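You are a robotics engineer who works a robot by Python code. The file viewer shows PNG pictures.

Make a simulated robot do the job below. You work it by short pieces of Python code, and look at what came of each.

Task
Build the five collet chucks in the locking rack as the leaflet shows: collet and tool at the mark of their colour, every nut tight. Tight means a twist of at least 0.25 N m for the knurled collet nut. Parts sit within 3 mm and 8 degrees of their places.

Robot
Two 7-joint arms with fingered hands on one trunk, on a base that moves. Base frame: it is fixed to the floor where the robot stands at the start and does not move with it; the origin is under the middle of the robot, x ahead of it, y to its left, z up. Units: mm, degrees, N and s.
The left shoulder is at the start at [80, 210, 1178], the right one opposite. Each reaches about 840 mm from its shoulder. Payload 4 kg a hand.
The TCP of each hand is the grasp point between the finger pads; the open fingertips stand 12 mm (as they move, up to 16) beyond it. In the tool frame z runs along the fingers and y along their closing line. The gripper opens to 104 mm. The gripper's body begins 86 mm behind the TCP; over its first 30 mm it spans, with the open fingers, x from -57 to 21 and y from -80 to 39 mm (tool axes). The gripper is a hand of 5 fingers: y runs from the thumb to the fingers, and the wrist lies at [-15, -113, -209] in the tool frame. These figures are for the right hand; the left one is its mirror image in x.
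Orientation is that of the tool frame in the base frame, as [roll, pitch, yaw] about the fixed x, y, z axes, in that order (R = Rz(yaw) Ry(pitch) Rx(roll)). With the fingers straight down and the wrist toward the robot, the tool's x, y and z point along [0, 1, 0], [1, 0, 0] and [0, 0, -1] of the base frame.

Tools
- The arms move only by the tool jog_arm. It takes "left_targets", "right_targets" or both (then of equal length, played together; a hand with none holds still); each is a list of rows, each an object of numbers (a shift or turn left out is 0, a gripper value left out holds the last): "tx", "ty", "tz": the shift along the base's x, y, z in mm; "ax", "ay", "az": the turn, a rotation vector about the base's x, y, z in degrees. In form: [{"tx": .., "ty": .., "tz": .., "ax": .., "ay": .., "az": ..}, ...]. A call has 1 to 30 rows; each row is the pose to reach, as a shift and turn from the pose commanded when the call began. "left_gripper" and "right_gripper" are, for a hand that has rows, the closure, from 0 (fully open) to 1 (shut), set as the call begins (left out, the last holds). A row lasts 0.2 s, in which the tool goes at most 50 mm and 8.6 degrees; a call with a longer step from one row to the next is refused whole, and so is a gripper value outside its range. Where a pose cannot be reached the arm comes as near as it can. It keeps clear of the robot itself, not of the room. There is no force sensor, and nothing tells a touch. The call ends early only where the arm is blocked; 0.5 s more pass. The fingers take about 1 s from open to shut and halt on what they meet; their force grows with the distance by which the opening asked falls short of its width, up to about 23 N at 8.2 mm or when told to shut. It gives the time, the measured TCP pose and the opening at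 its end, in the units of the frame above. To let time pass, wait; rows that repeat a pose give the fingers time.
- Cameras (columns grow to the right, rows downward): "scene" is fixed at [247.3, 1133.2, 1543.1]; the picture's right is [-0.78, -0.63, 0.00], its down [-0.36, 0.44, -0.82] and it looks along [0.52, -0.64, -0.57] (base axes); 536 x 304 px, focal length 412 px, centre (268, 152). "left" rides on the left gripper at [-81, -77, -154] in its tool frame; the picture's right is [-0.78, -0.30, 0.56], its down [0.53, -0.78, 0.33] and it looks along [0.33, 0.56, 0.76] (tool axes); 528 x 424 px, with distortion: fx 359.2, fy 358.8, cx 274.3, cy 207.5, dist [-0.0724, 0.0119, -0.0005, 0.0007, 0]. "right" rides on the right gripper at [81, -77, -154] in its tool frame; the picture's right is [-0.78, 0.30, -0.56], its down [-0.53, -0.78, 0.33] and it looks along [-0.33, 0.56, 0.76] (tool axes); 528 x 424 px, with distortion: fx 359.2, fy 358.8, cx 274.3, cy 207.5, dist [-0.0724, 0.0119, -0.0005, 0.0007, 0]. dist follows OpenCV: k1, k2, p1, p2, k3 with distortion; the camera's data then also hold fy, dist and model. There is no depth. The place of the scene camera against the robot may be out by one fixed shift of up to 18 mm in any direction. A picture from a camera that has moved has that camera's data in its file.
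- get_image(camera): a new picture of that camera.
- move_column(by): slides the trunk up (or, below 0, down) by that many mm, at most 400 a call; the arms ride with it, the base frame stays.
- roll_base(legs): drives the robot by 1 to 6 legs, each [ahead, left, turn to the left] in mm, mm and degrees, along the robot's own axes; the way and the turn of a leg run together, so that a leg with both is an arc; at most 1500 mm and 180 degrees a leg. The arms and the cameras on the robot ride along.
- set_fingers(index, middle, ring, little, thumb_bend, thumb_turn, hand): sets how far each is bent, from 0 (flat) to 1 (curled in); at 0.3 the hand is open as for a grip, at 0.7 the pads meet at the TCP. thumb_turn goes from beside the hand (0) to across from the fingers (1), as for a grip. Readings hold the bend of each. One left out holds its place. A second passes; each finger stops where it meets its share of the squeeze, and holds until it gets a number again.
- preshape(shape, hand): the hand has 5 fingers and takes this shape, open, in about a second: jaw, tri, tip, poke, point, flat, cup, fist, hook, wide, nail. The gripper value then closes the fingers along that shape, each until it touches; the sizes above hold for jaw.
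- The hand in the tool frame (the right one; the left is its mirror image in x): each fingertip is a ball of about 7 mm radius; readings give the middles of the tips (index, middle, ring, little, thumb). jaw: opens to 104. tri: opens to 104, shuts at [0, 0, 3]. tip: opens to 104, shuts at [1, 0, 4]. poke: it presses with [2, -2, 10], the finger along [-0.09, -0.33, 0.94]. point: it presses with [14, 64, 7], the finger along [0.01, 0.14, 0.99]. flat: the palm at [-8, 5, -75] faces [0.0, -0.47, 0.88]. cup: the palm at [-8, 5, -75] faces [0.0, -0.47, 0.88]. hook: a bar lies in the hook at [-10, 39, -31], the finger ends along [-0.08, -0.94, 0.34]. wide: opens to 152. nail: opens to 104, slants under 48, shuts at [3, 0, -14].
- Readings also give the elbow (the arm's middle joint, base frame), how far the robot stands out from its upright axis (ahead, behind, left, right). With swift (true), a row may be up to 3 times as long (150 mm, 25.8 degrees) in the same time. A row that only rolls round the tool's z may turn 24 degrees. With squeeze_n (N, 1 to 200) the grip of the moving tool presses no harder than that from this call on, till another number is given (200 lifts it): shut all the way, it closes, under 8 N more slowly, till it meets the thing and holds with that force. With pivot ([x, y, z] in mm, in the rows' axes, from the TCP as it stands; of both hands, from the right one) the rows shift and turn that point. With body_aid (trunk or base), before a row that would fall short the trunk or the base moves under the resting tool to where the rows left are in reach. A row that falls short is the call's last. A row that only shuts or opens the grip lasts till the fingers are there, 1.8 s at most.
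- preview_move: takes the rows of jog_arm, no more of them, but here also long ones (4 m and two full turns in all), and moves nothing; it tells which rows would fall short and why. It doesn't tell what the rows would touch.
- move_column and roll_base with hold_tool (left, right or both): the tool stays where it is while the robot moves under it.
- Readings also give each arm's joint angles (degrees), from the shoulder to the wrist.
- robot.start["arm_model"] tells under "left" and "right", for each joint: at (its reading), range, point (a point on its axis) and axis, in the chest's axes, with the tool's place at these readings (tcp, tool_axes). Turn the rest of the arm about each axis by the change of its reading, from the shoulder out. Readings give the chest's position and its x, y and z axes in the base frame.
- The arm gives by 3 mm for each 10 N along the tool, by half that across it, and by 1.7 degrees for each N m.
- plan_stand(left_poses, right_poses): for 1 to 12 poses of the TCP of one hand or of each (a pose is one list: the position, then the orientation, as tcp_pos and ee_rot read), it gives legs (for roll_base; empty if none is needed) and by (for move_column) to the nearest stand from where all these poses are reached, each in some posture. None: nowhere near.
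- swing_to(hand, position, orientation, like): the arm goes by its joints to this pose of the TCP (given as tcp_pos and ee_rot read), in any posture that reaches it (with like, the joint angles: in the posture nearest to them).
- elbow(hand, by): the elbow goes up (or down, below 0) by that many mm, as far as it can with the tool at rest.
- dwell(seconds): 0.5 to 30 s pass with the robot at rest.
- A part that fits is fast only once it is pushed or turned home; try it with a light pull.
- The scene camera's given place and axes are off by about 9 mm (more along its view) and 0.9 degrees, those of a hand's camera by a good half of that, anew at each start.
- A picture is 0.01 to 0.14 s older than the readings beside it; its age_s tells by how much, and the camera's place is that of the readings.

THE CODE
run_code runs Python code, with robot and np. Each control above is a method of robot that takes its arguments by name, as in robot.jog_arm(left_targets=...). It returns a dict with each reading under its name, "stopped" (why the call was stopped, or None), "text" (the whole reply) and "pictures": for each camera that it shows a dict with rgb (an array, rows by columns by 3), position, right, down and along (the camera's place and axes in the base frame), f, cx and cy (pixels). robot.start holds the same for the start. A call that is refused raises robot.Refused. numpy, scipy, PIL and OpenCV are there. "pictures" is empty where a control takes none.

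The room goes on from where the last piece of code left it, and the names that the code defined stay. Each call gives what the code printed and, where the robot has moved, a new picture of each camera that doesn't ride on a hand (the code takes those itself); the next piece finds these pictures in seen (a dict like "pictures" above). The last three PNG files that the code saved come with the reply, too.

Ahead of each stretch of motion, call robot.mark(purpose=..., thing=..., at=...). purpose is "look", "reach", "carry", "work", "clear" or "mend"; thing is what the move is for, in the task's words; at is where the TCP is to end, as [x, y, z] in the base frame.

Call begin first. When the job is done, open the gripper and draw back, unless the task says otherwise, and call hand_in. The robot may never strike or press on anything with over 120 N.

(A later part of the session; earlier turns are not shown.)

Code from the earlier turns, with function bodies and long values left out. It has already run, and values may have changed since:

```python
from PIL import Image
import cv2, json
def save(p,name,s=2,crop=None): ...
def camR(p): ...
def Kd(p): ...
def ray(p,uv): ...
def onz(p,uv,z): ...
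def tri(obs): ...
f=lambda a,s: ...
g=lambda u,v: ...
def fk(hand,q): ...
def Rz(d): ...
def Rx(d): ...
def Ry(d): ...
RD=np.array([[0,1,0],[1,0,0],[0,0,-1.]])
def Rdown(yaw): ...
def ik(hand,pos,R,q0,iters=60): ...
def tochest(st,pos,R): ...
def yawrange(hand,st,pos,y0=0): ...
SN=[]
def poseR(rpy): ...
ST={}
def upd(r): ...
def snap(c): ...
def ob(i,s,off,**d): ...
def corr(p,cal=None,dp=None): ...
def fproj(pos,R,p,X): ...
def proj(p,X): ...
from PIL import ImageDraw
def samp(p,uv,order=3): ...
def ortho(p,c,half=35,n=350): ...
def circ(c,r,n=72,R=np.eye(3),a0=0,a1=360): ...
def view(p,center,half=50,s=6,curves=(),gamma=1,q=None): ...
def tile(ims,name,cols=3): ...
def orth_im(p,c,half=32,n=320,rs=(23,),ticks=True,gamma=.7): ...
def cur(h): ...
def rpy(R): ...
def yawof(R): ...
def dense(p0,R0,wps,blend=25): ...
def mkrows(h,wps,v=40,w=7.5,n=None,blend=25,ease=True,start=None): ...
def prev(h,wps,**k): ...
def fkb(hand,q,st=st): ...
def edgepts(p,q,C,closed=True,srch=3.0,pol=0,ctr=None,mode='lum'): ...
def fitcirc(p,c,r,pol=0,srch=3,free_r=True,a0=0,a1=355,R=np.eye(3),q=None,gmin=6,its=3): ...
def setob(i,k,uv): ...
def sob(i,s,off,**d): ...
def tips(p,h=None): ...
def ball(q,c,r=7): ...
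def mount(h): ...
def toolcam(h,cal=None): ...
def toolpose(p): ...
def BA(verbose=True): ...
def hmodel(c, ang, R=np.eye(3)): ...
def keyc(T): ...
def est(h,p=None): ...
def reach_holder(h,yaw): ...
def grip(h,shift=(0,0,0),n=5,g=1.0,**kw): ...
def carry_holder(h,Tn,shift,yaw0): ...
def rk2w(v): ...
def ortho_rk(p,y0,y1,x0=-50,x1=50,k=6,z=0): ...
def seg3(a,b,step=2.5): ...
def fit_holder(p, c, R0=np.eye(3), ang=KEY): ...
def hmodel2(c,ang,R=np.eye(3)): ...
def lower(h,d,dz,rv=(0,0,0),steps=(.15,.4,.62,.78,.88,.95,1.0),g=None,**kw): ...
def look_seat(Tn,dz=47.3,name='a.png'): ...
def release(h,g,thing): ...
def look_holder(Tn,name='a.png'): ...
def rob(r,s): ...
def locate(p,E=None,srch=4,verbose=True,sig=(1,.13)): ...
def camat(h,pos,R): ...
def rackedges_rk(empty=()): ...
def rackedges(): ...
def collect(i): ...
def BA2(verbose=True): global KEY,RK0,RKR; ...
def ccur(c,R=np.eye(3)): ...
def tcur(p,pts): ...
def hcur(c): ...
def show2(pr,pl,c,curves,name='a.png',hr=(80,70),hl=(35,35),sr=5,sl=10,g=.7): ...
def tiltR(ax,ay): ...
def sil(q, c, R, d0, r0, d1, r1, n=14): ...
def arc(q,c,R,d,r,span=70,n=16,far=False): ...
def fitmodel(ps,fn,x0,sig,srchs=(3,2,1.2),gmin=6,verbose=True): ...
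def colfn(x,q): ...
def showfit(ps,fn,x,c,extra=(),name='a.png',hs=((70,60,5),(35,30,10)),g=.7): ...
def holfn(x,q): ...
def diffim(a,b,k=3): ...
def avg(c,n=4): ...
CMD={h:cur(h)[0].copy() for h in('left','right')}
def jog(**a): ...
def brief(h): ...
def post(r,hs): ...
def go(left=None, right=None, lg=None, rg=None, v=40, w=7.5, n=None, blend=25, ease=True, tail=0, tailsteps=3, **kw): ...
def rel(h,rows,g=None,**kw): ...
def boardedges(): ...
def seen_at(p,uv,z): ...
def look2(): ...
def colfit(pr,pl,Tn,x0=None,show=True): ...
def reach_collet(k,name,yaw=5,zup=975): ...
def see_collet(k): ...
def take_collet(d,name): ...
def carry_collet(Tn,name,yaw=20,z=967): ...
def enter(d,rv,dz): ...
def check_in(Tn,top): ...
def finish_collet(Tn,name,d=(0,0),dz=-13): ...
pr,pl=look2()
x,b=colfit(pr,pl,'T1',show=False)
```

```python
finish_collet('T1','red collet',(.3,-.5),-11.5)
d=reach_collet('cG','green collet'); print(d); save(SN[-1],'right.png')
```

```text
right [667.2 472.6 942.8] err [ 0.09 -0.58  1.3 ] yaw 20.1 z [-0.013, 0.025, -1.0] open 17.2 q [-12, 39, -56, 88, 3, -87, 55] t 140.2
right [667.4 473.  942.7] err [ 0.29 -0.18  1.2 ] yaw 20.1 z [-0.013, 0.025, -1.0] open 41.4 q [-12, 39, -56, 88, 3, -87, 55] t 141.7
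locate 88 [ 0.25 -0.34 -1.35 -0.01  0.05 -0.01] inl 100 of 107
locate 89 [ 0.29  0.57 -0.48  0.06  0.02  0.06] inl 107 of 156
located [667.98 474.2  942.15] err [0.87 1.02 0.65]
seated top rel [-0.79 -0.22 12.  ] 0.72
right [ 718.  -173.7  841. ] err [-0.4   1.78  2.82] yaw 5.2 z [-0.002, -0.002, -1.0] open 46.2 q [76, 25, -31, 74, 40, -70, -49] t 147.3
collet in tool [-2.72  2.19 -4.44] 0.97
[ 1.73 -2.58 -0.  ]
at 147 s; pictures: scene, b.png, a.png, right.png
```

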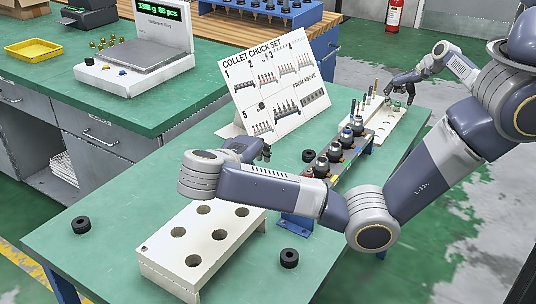

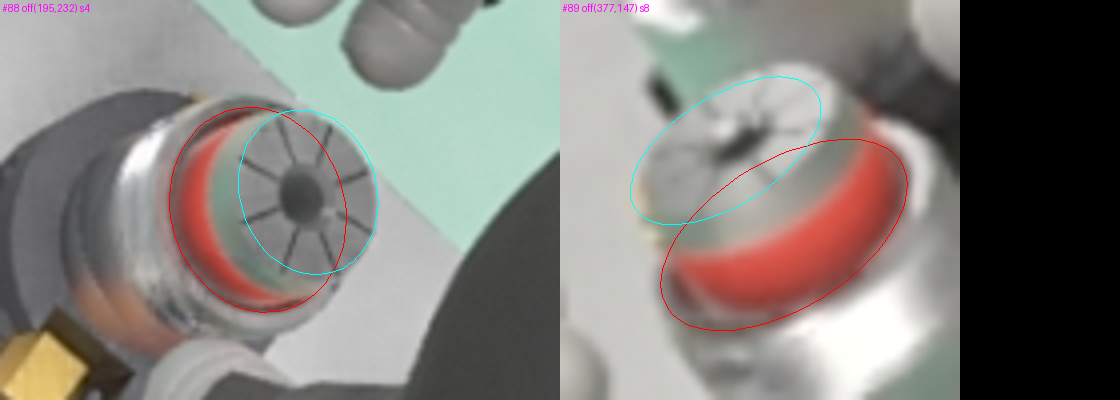

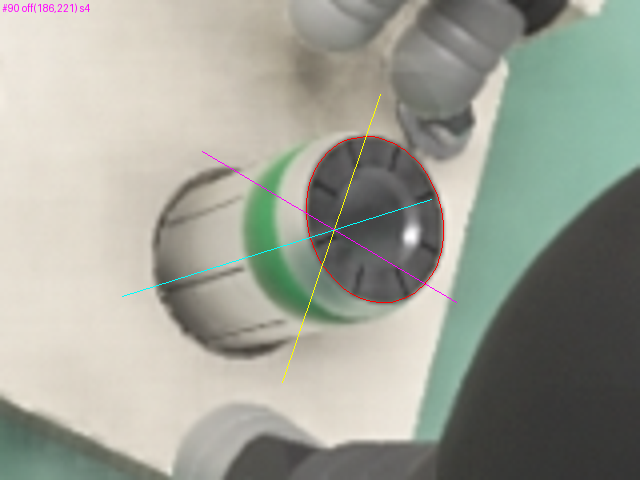

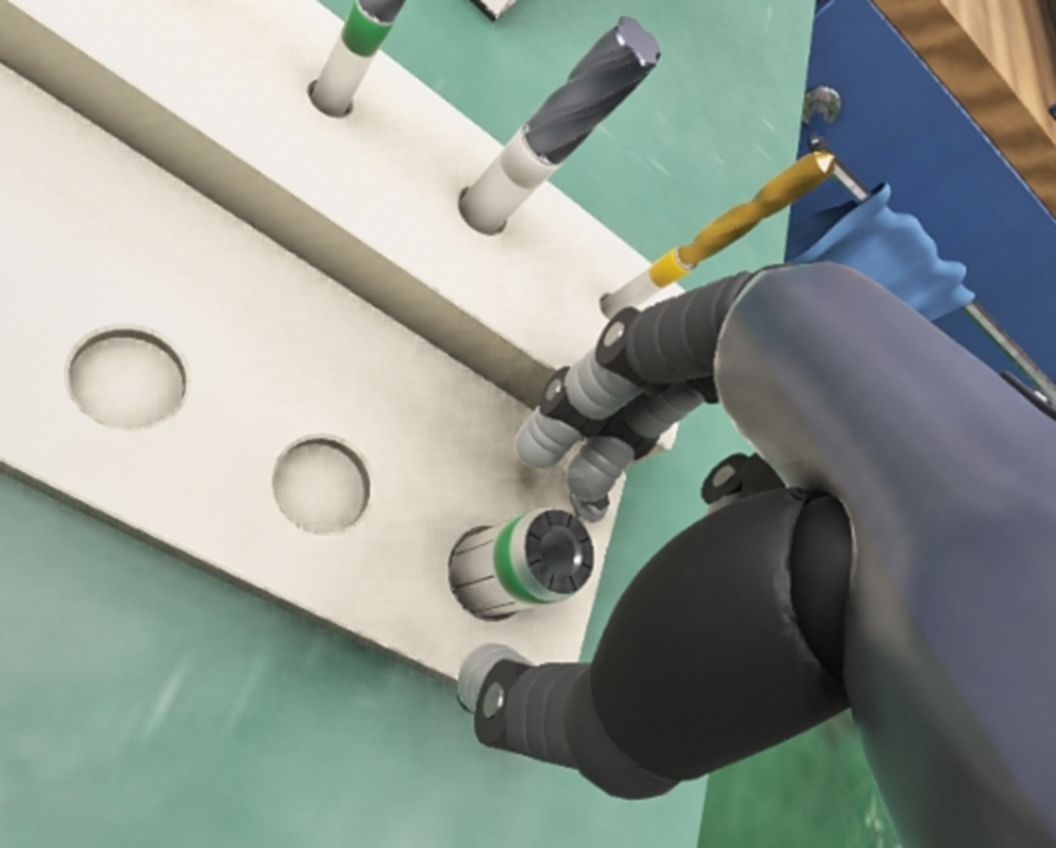

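```python
INH=np.array([-.4,1.0])
take_collet(np.array([1.2,-2.2,-2.]),'green collet')
pr,pl=carry_collet('T3','green collet',yaw=20,z=966.5)
x,b=colfit(pr,pl,'T3')
```

```text
right [ 720.2 -176.6  838.2] err [0.6  1.08 2.02] yaw 5.2 z [-0.002, -0.002, -1.0] open 33.8 q [76, 26, -31, 73, 40, -70, -49] t 147.9
right [ 720.  -176.6  838.1] err [0.4  1.08 1.92] yaw 5.2 z [-0.002, -0.002, -1.0] open 17.1 q [76, 26, -31, 73, 40, -70, -49] t 149.2
[[9.6, 15.5, 3.7], [-7.9, 14.0, 3.8], [-25.0, -7.5, -59.8], [-36.1, -7.7, -66.7], [-0.3, -17.0, 3.3]]
right [684.9 316.1 968.2] err [-0.69 -0.69  1.7 ] yaw 19.4 z [0.002, -0.001, -1.0] open 15.2 q [20, 25, -59, 112, 4, -91, 31] t 154.8
[[9.5, 14.1, 3.6], [-8.7, 14.0, 4.7], [-24.8, -5.1, -64.3], [-38.0, -4.6, -69.9], [-0.7, -17.1, 2.9]] want [685.59 316.79 930.28]
locate 91 [ 2.06 -0.28 -1.12  0.03 -0.08 -0.01] inl 122 of 165
locate 92 [ 0.17 -0.16 -0.45 -0.   -0.04  0.05] inl 226 of 304
located [685.66 317.1  967.52] err [0.07 0.31 1.02]
fit [686.95 318.21 974.42  -2.14  -0.32] inl [(38, 106), (44, 106)]
bottom rel holder [ 0.19 -0.88  5.67] tilt [-2.14 -0.32] top in tool [ 0.6   1.62 -6.89]
at 155 s; pictures: scene, a.png
```

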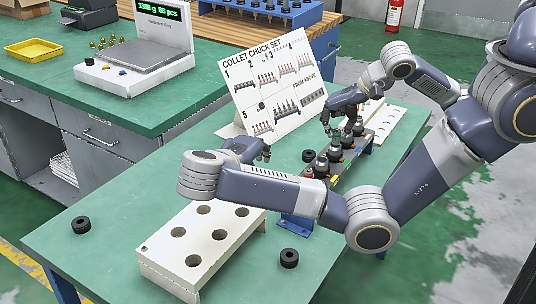

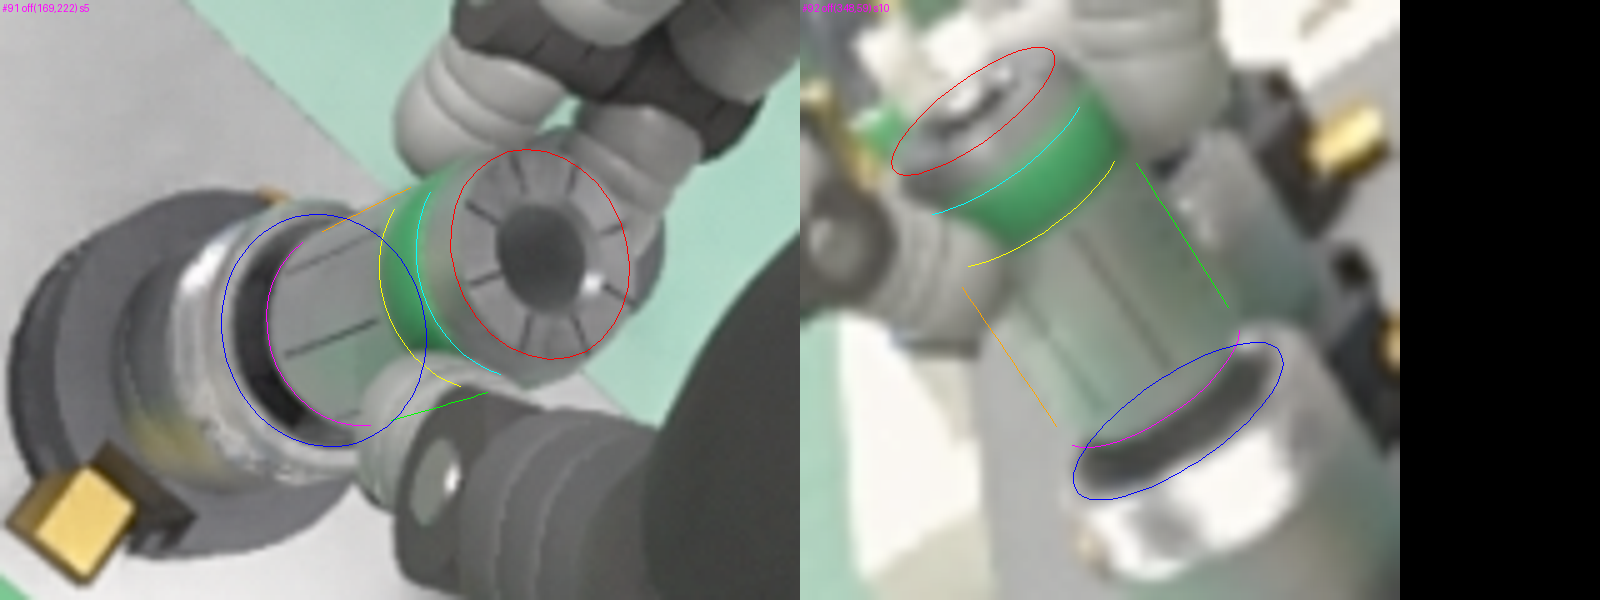

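```python
enter((-.2,-.3),(1.5,.3,0),-13.5)
m=check_in('T3',(.6,1.6,-6.9))
if np.linalg.norm(m)<1.5:
    finish_collet('T3','green collet',(0,0),-12)
```

```text
right [685.5 317.3 953.2] err [0.11 0.81 0.2 ] yaw 19.8 z [-0.004, 0.026, -1.0] open 15.2 q [22, 22, -60, 111, 3, -87, 29] t 156.1
[[9.5, 14.1, 3.6], [-8.7, 14.0, 4.7], [-24.8, -5.1, -64.3], [-38.0, -4.6, -69.9], [-0.7, -17.1, 2.9]]
locate 93 [ 0.37 -0.02 -0.34  0.13 -0.01  0.09] inl 115 of 155
locate 94 [ 0.23 -0.26 -0.55 -0.01 -0.03  0.05] inl 214 of 297
located [686.19 316.68 954.16] err [0.8  0.19 1.16]
top moved in hand [ 0.43 -0.74  0.  ] 0.69 top rel holder [ 0.97 -0.79 30.81]
right [686.4 317.  943. ] err [1.01 0.51 2.  ] yaw 19.9 z [0.002, 0.025, -1.0] open 13.9 q [23, 20, -60, 110, 2, -85, 28] t 157.0
right [686.3 315.1 942.7] err [ 0.91 -1.39  1.7 ] yaw 19.9 z [-0.003, 0.025, -1.0] open 40.5 q [23, 20, -60, 110, 2, -85, 28] t 158.7
locate 95 [-0.07  0.09 -0.6   0.07  0.03  0.05] inl 117 of 156
locate 96 [ 0.1  -0.25 -0.57 -0.01 -0.05  0.06] inl 185 of 288
located [685.67 316.98 942.28] err [0.28 0.49 1.27]
seated top rel [ 1.35 -0.95 12.  ] 0.88
at 159 s; pictures: scene, a.png, b.png
```

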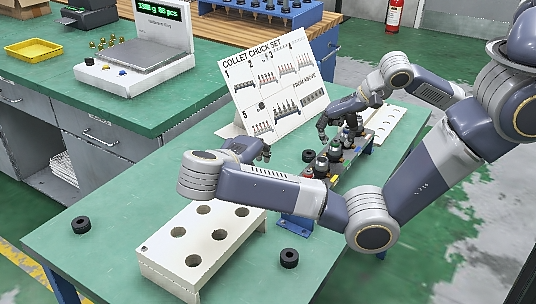

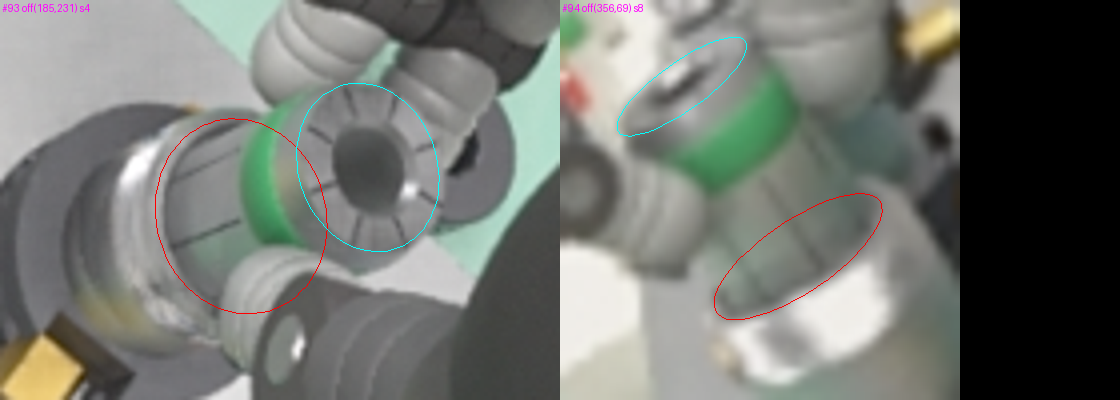

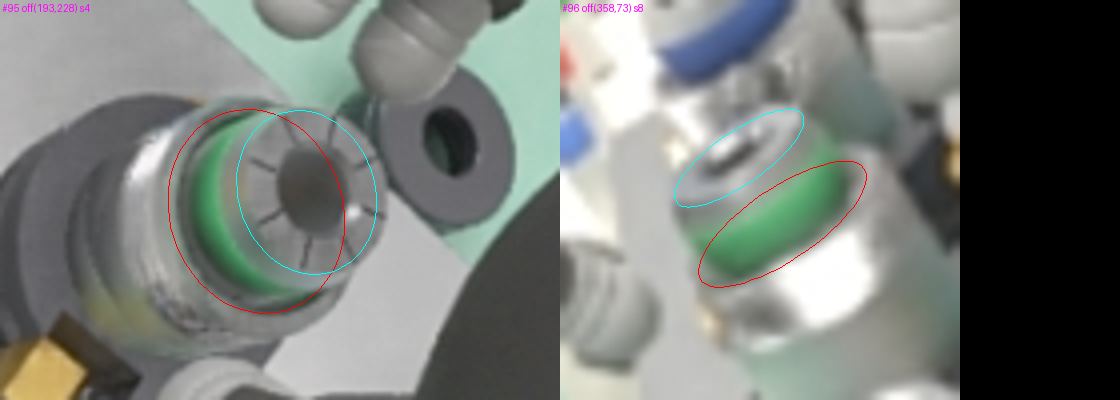

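```python
pL=CMD['left'];pR=CMD['right']
RL1=Rz(-5)@Ry(-10)@RD
WL=[([600,740,980],Rz(-30)@Ry(-15)@RD),([540,780,900],RL1)]
WR=[([pR[0],pR[1],1000],None),([800,-200,1120],Rz(10)@RD)]
for h,W in(('left',WL),('right',WR)): print(robot.preview_move(**{h+'_targets':mkrows(h,W)})['text'][:200])
robot.mark(purpose='mend',thing='yellow collet',at=[540,780,900])
go(left=WL,right=WR,v=45)
pl=snap('left');pr=snap('right'); save(pl,'left.png',2.5);save(pr,'right.png',2.5)
```

```text
every row is in reach
left fingertips at the last pose, as now bent (base frame): [[575.0, 768.0, 903.0], [576.0, 786.0, 903.0], [526.0, 806.0, 954.0], [524.0, 818.0, 960.0], [504.0, 783.0, 891.0]]
every row is in reach
right fingertips at the last pose, as now bent (base frame): [[825.0, -185.0, 1116.0], [829.0, -203.0, 1116.0], [798.0, -224.0, 1176.0], [798.0, -235.0, 1183.0], [771.0, -203.0, 
left [540.5 779.1 901.6] err [ 0.5 -0.9  1.6] yaw -5.3 z [0.169, -0.017, -0.985] open 56.3 q [64, 9, 3, 98, 45, -94, -69] t 162.8
right [ 801.1 -199.5 1118.7] err [ 1.1  0.5 -1.3] yaw 9.8 z [-0.001, 0.003, -1.0] open 40.5 q [62, 65, -23, 66, 49, -96, -31] t 162.8
at 163 s; pictures: scene, left.png, right.png
```

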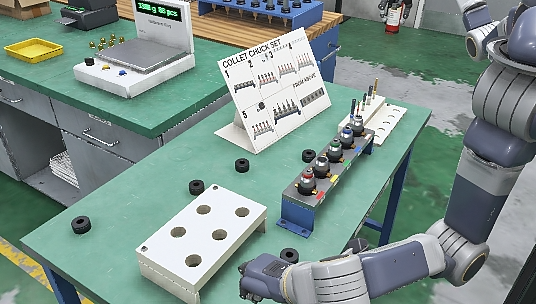

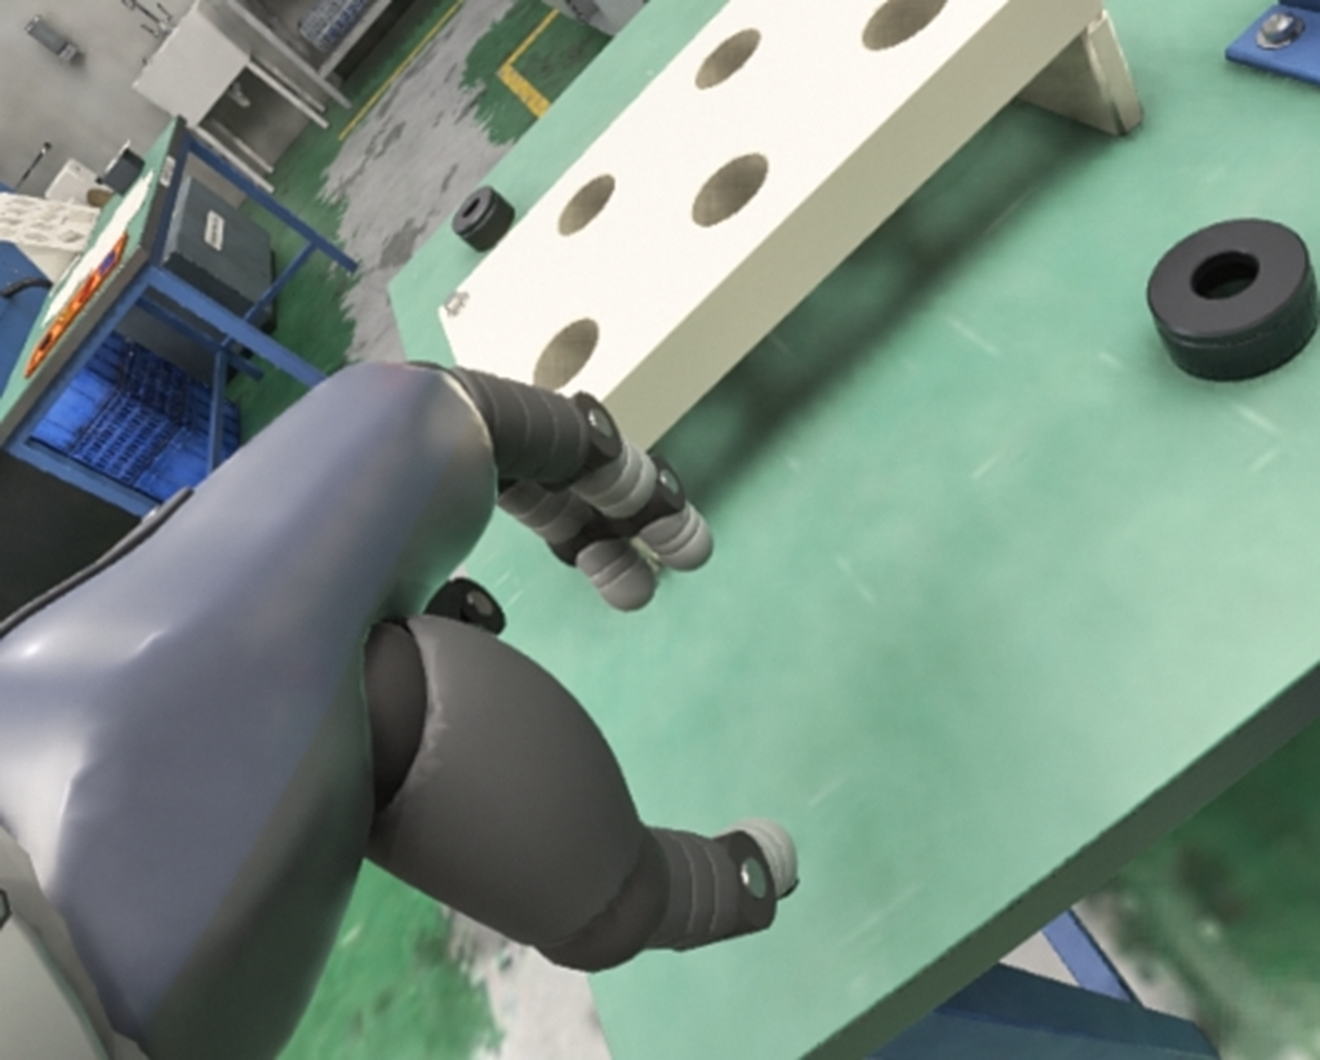

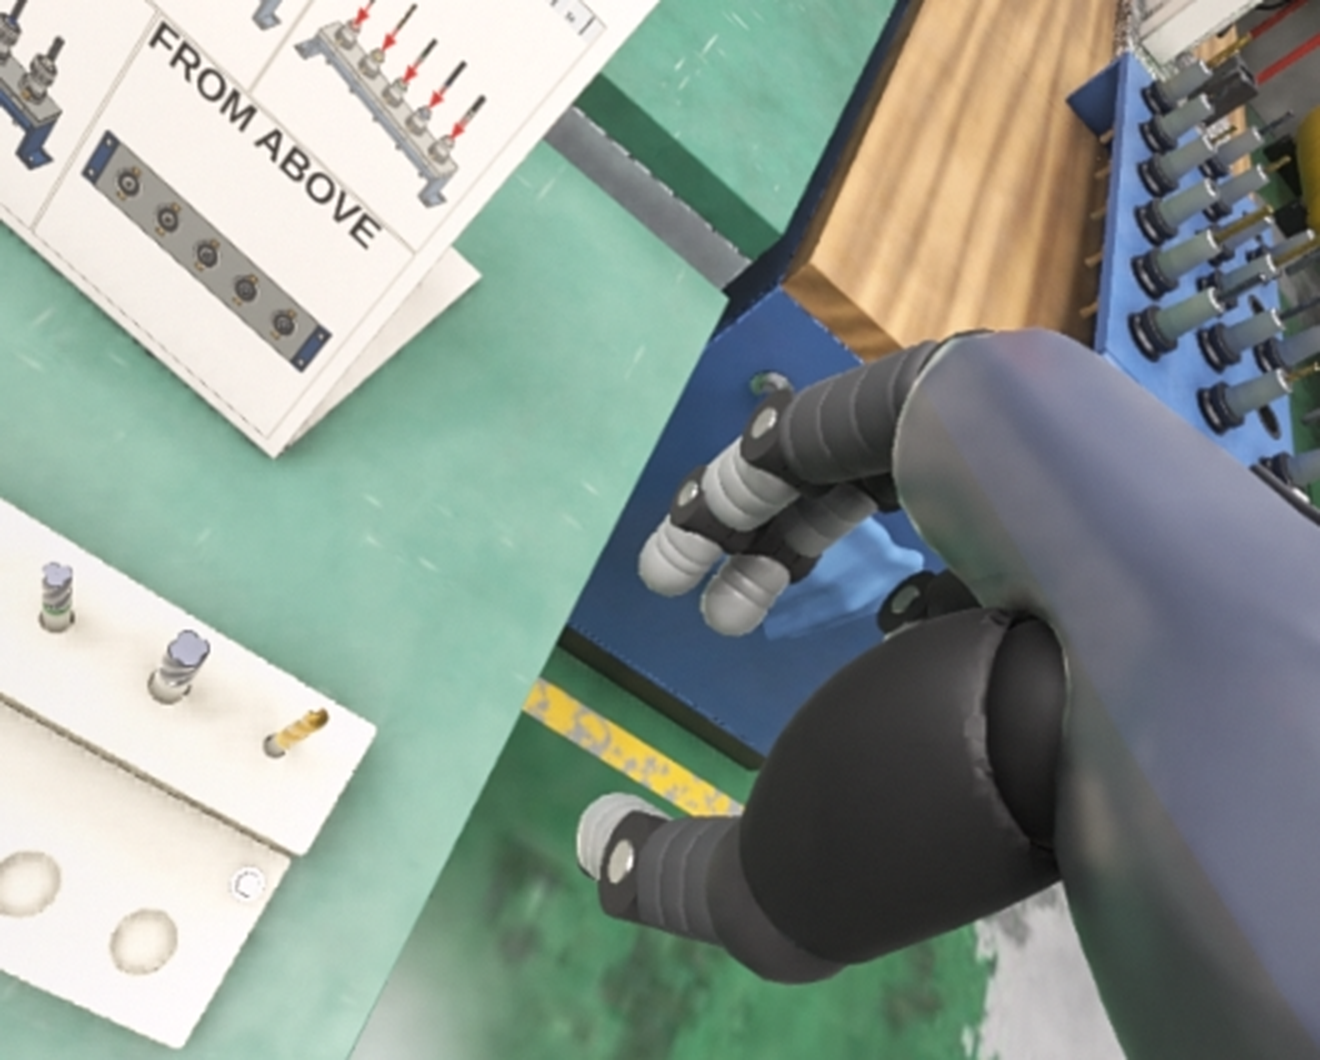

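```python
RL1=Rz(-20)@RD
WL=[([420,790,890],Rz(-10)@RD),([370,780,760],RL1)]
WR=[([480,-230,1000],Rz(15)@RD),([440,-230,780],Rz(30)@RD)]
ok=True
for h,W in(('left',WL),('right',WR)):
    t=robot.preview_move(**{h+'_targets':mkrows(h,W)})['text'][:300]; print(t); ok&='every row' in t
if ok:
    robot.mark(purpose='mend',thing='yellow collet',at=[370,780,760])
    go(left=WL,right=WR,v=45)
    pl=snap('left');pr=snap('right'); save(pl,'left.png',2.5);save(pr,'right.png',2.5)
```

```text
every row is in reach
left fingertips at the last pose, as now bent (base frame): [[400.0, 760.0, 756.0], [405.0, 777.0, 756.0], [371.0, 806.0, 815.0], [373.0, 818.0, 822.0], [334.0, 793.0, 757.0]]
every row is in reach
right fingertips at the last pose, as now bent (base frame): [[459.0, -209.0, 779.0], [468.0, -224.0, 779.0], [446.0, -255.0, 839.0], [449.0, -266.0, 844.0], [414.0, -245.0, 780.0]]
left [369.4 779.5 762.5] err [-0.6 -0.5  2.5] yaw -19.8 z [0.003, -0.003, -1.0] open 56.3 q [81, 8, 10, 78, 32, -102, -115] t 168.6
right [ 440.3 -229.3  781.2] err [0.3 0.7 1.2] yaw 30.0 z [-0.0, 0.004, -1.0] open 40.5 q [60, 64, 116, 63, -62, -92, -162] t 168.6
at 169 s; pictures: scene, left.png, right.png
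```

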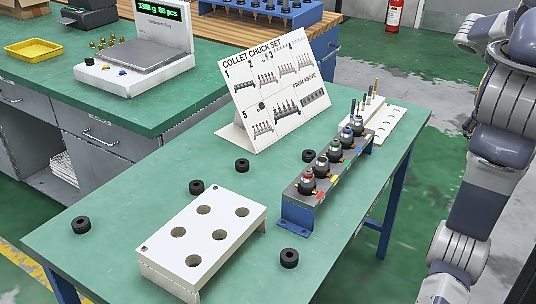

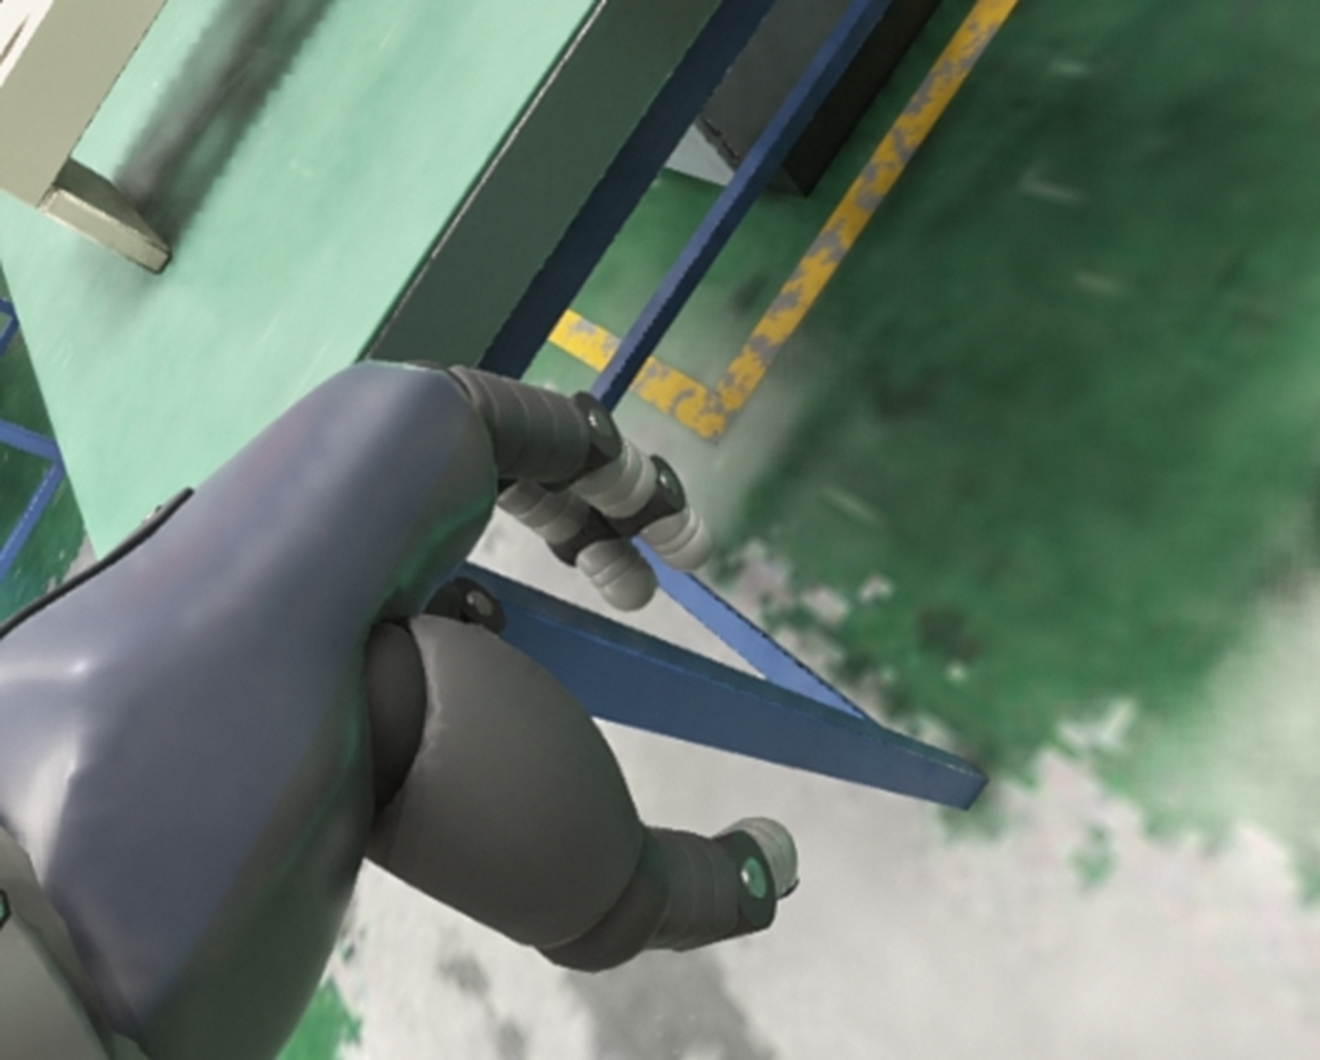

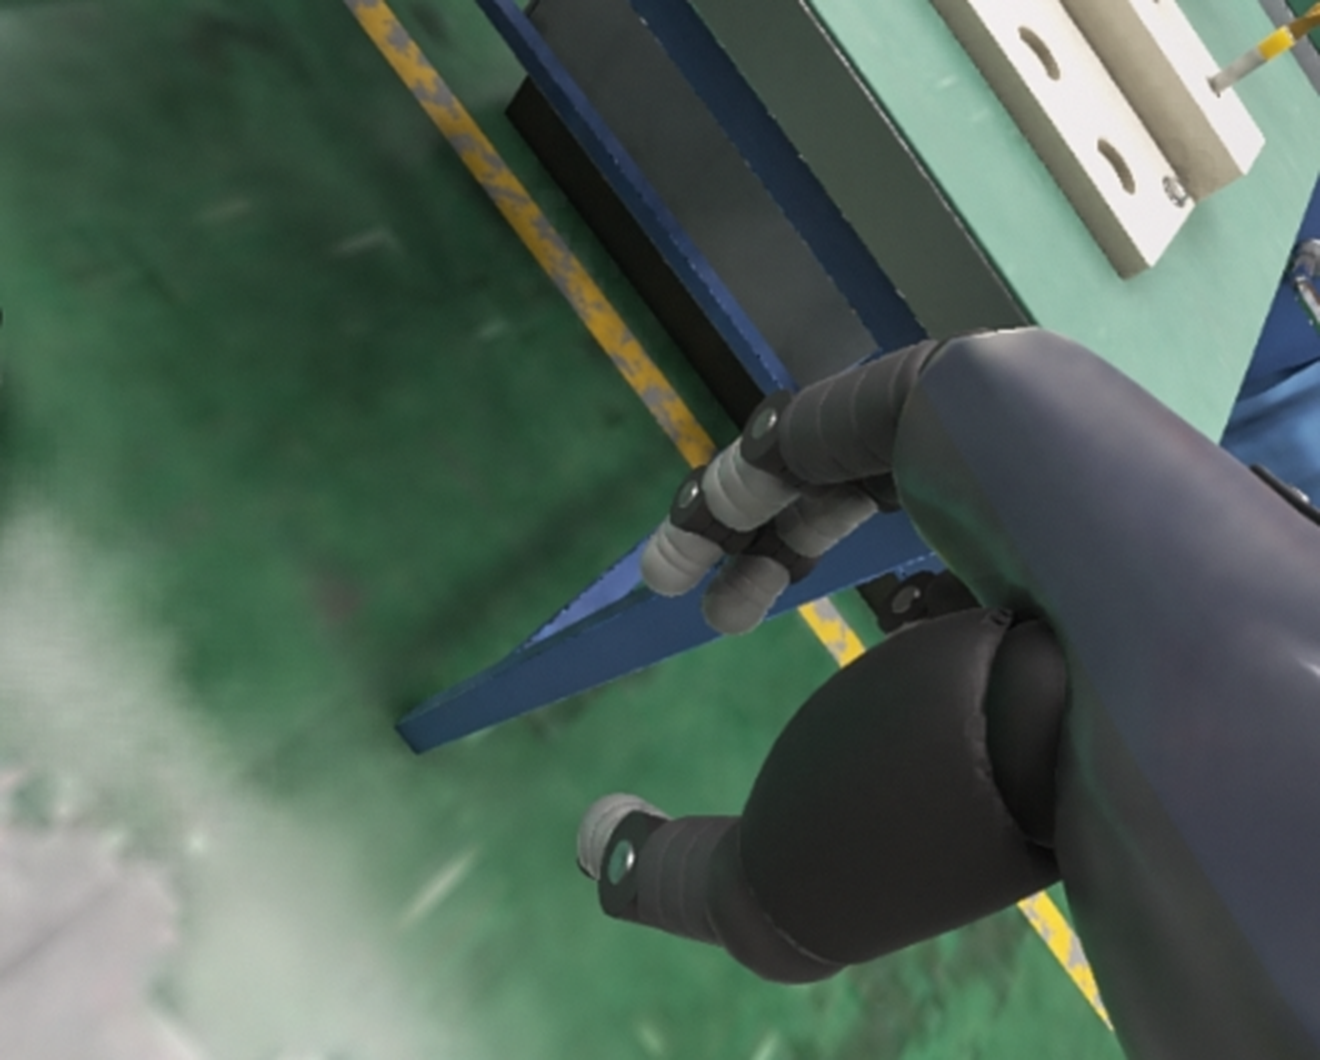

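```python
from matplotlib.path import Path as MPath
```

```text
Traceback (most recent call last):
  File "code83", line 2, in <module>
    from matplotlib.path import Path as MPath
ModuleNotFoundError: No module named 'matplotlib'
at 169 s; pictures: none, as the robot has not moved
```

```python
def handmask(cam):
    m=np.zeros((424,528),np.uint8)
    if cam=='left': pts=[(0,235),(75,190),(140,140),(185,142),(250,160),(290,215),(260,250),(215,250),(260,325),(325,322),(325,385),(235,395),(150,350),(115,424),(0,424)]
    else: pts=[(528,200),(420,127),(370,130),(300,160),(250,215),(280,260),(320,260),(295,320),(225,312),(225,375),(330,400),(425,360),(450,424),(528,424)]
    cv2.fillPoly(m,[np.array(pts)],1); return m
TAB=np.array([[482,900],[1139,975],[1270,-200],[616,-275]],float)
def inpoly(P_,poly):
    s=[np.cross(poly[(k+1)%len(poly)]-poly[k],P_-poly[k]) for k in range(len(poly))]; s=np.array(s); return (s>0).all(0)|(s<0).all(0)
def floormap(ids,x1=2200,x0=-1400,y1=2200,y0=-1400,k=3.,z=0):
    xs=np.arange(x1,x0,-k);ys=np.arange(y1,y0,-k);Y,X=np.meshgrid(ys,xs);W=np.c_[X.ravel(),Y.ravel(),np.full(X.size,z)]
    out=np.zeros((len(W),3));best=np.full(len(W),1e9)
    for i in ids:
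        p=SN[i];q=corr(p);pos=np.array(q['position']);Xc=(W-pos)@camR(q)
        m=(Xc[:,2]>100)&(np.abs(Xc[:,0])<.9*Xc[:,2])&(np.abs(Xc[:,1])<.75*Xc[:,2]); idx=np.where(m)[0]
        uv=proj(q,W[idx]);Hh,Ww=p['rgb'].shape[:2]; ok=(uv[:,0]>1)&(uv[:,1]>1)&(uv[:,0]<Ww-1)&(uv[:,1]<Hh-1); idx=idx[ok];uv=uv[ok]
        ok=np.ones(len(idx),bool)
        if p['cam']!='scene': ok&=handmask(p['cam'])[uv[:,1].astype(int),uv[:,0].astype(int)]==0
        for zt in (803,770):
            if pos[2]>zt: ok&=~inpoly(pos[:2]+(W[idx,:2]-pos[:2])*(pos[2]-zt)/(pos[2]-z),TAB)
        idx=idx[ok];uv=uv[ok]; d=np.linalg.norm(W[idx]-pos,axis=1)**2/pos[2]; b=d<best[idx]
        out[idx[b]]=samp(p,uv[b],1); best[idx[b]]=d[b]
    im=Image.fromarray(out.reshape(len(xs),len(ys),3).clip(0,255).astype(np.uint8)); d=ImageDraw.Draw(im)
    d.polygon([((y1-y)/k,(x1-x)/k) for x,y in TAB],outline='red')
    for v in range(-3000,3001,500): d.text(((y1-v)/k,2),str(v),fill='yellow'); d.text((2,(x1-v)/k),str(v),fill='yellow')
    return im
print(len(SN)); sc=snap('scene'); ids=[54,57,60,97,98,99,100,sc['id']]; print([(i,SN[i]['cam']) for i in ids])
floormap(ids).save('a.png')
```

```text
101
[(54, 'left'), (57, 'right'), (60, 'right'), (97, 'left'), (98, 'right'), (99, 'left'), (100, 'right'), (101, 'scene')]
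at 169 s; pictures: a.png
```

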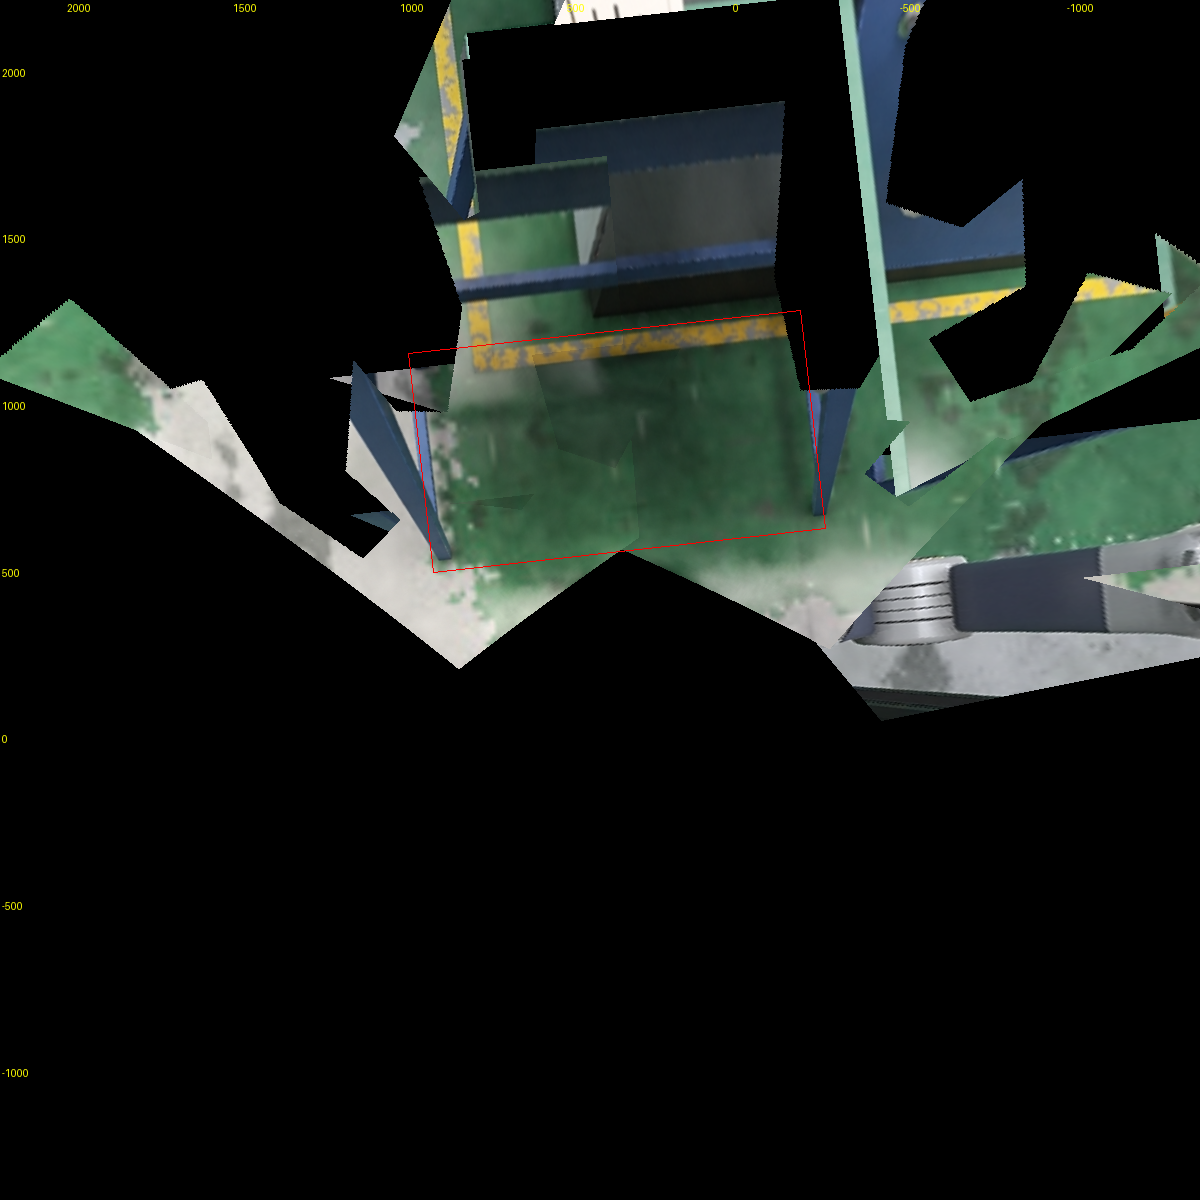

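```python
print(ST['right_elbow'],ST['left_elbow'],ST['chest position'],ST['stands out'])
WL=[([400,900,1000],Rz(50)@RD)]
t=robot.preview_move(left_targets=mkrows('left',WL))['text'][:300]; print(t)
if 'every row' in t:
    robot.mark(purpose='mend',thing='yellow collet',at=[400,900,1000])
    go(left=WL,v=45)
    pl=snap('left'); save(pl,'left.png',2.5)
```

```text
[520.7, -111.6, 1149.6] [307.5, 536.6, 976.9] [244.3, 297.4, 1276.5] [302.0, 270.0, 574.0, 663.0]
every row is in reach
left fingertips at the last pose, as now bent (base frame): [[430.0, 922.0, 995.0], [416.0, 932.0, 995.0], [377.0, 910.0, 1054.0], [366.0, 917.0, 1061.0], [376.0, 872.0, 996.0]]
left [ 400.2  899.9 1002. ] err [ 0.2 -0.1  2. ] yaw 49.8 z [-0.0, 0.005, -1.0] open 56.3 q [71, 23, 13, 110, 18, -102, -32] t 171.9
at 172 s; pictures: scene, left.png
```

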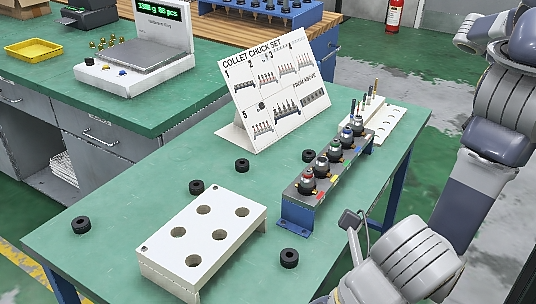

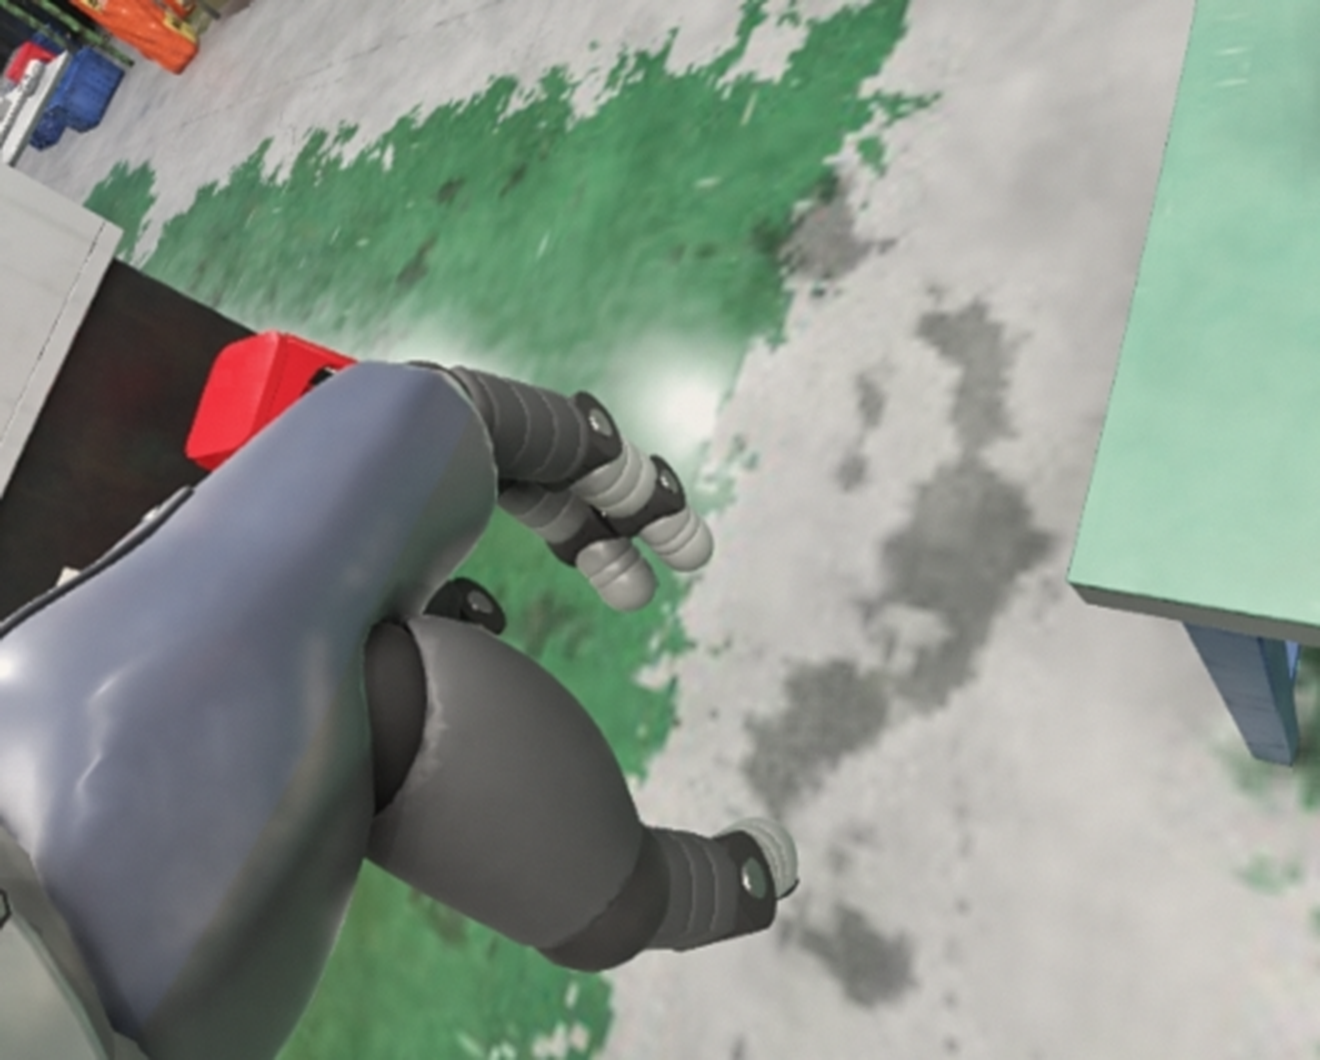

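```python
ims=[]
for P1,R1 in (([200,900,1000],Rz(115)@RD),([60,780,1000],Rz(180)@Ry(10)@RD)):
    WL=[(P1,R1)]
    t=robot.preview_move(left_targets=mkrows('left',WL))['text'][:300]; print(t[:100])
    if 'every row' not in t: break
    robot.mark(purpose='mend',thing='yellow collet',at=P1)
    go(left=WL,v=45,w=8.3); pl=snap('left'); save(pl,'l%d.png'%len(ims),2.2); ims.append(pl)
```

```text
every row is in reach
left fingertips at the last pose, as now bent (base frame): [[192.0, 936.0, 99
left [ 198.8  899.6 1001.3] err [-1.2 -0.4  1.3] yaw 115.3 z [0.001, 0.002, -1.0] open 56.3 q [79, 21, 22, 114, -12, -96, 2] t 174.4
every row is in reach
left fingertips at the last pose, as now bent (base frame): [[26.0, 789.0, 990
left [  60.6  780.4 1001.7] err [0.6 0.4 1.7] yaw 179.6 z [0.181, -0.001, -0.984] open 56.3 q [85, 31, 41, 112, -42, -109, 26] t 176.8
at 177 s; pictures: scene, l0.png, l1.png
```

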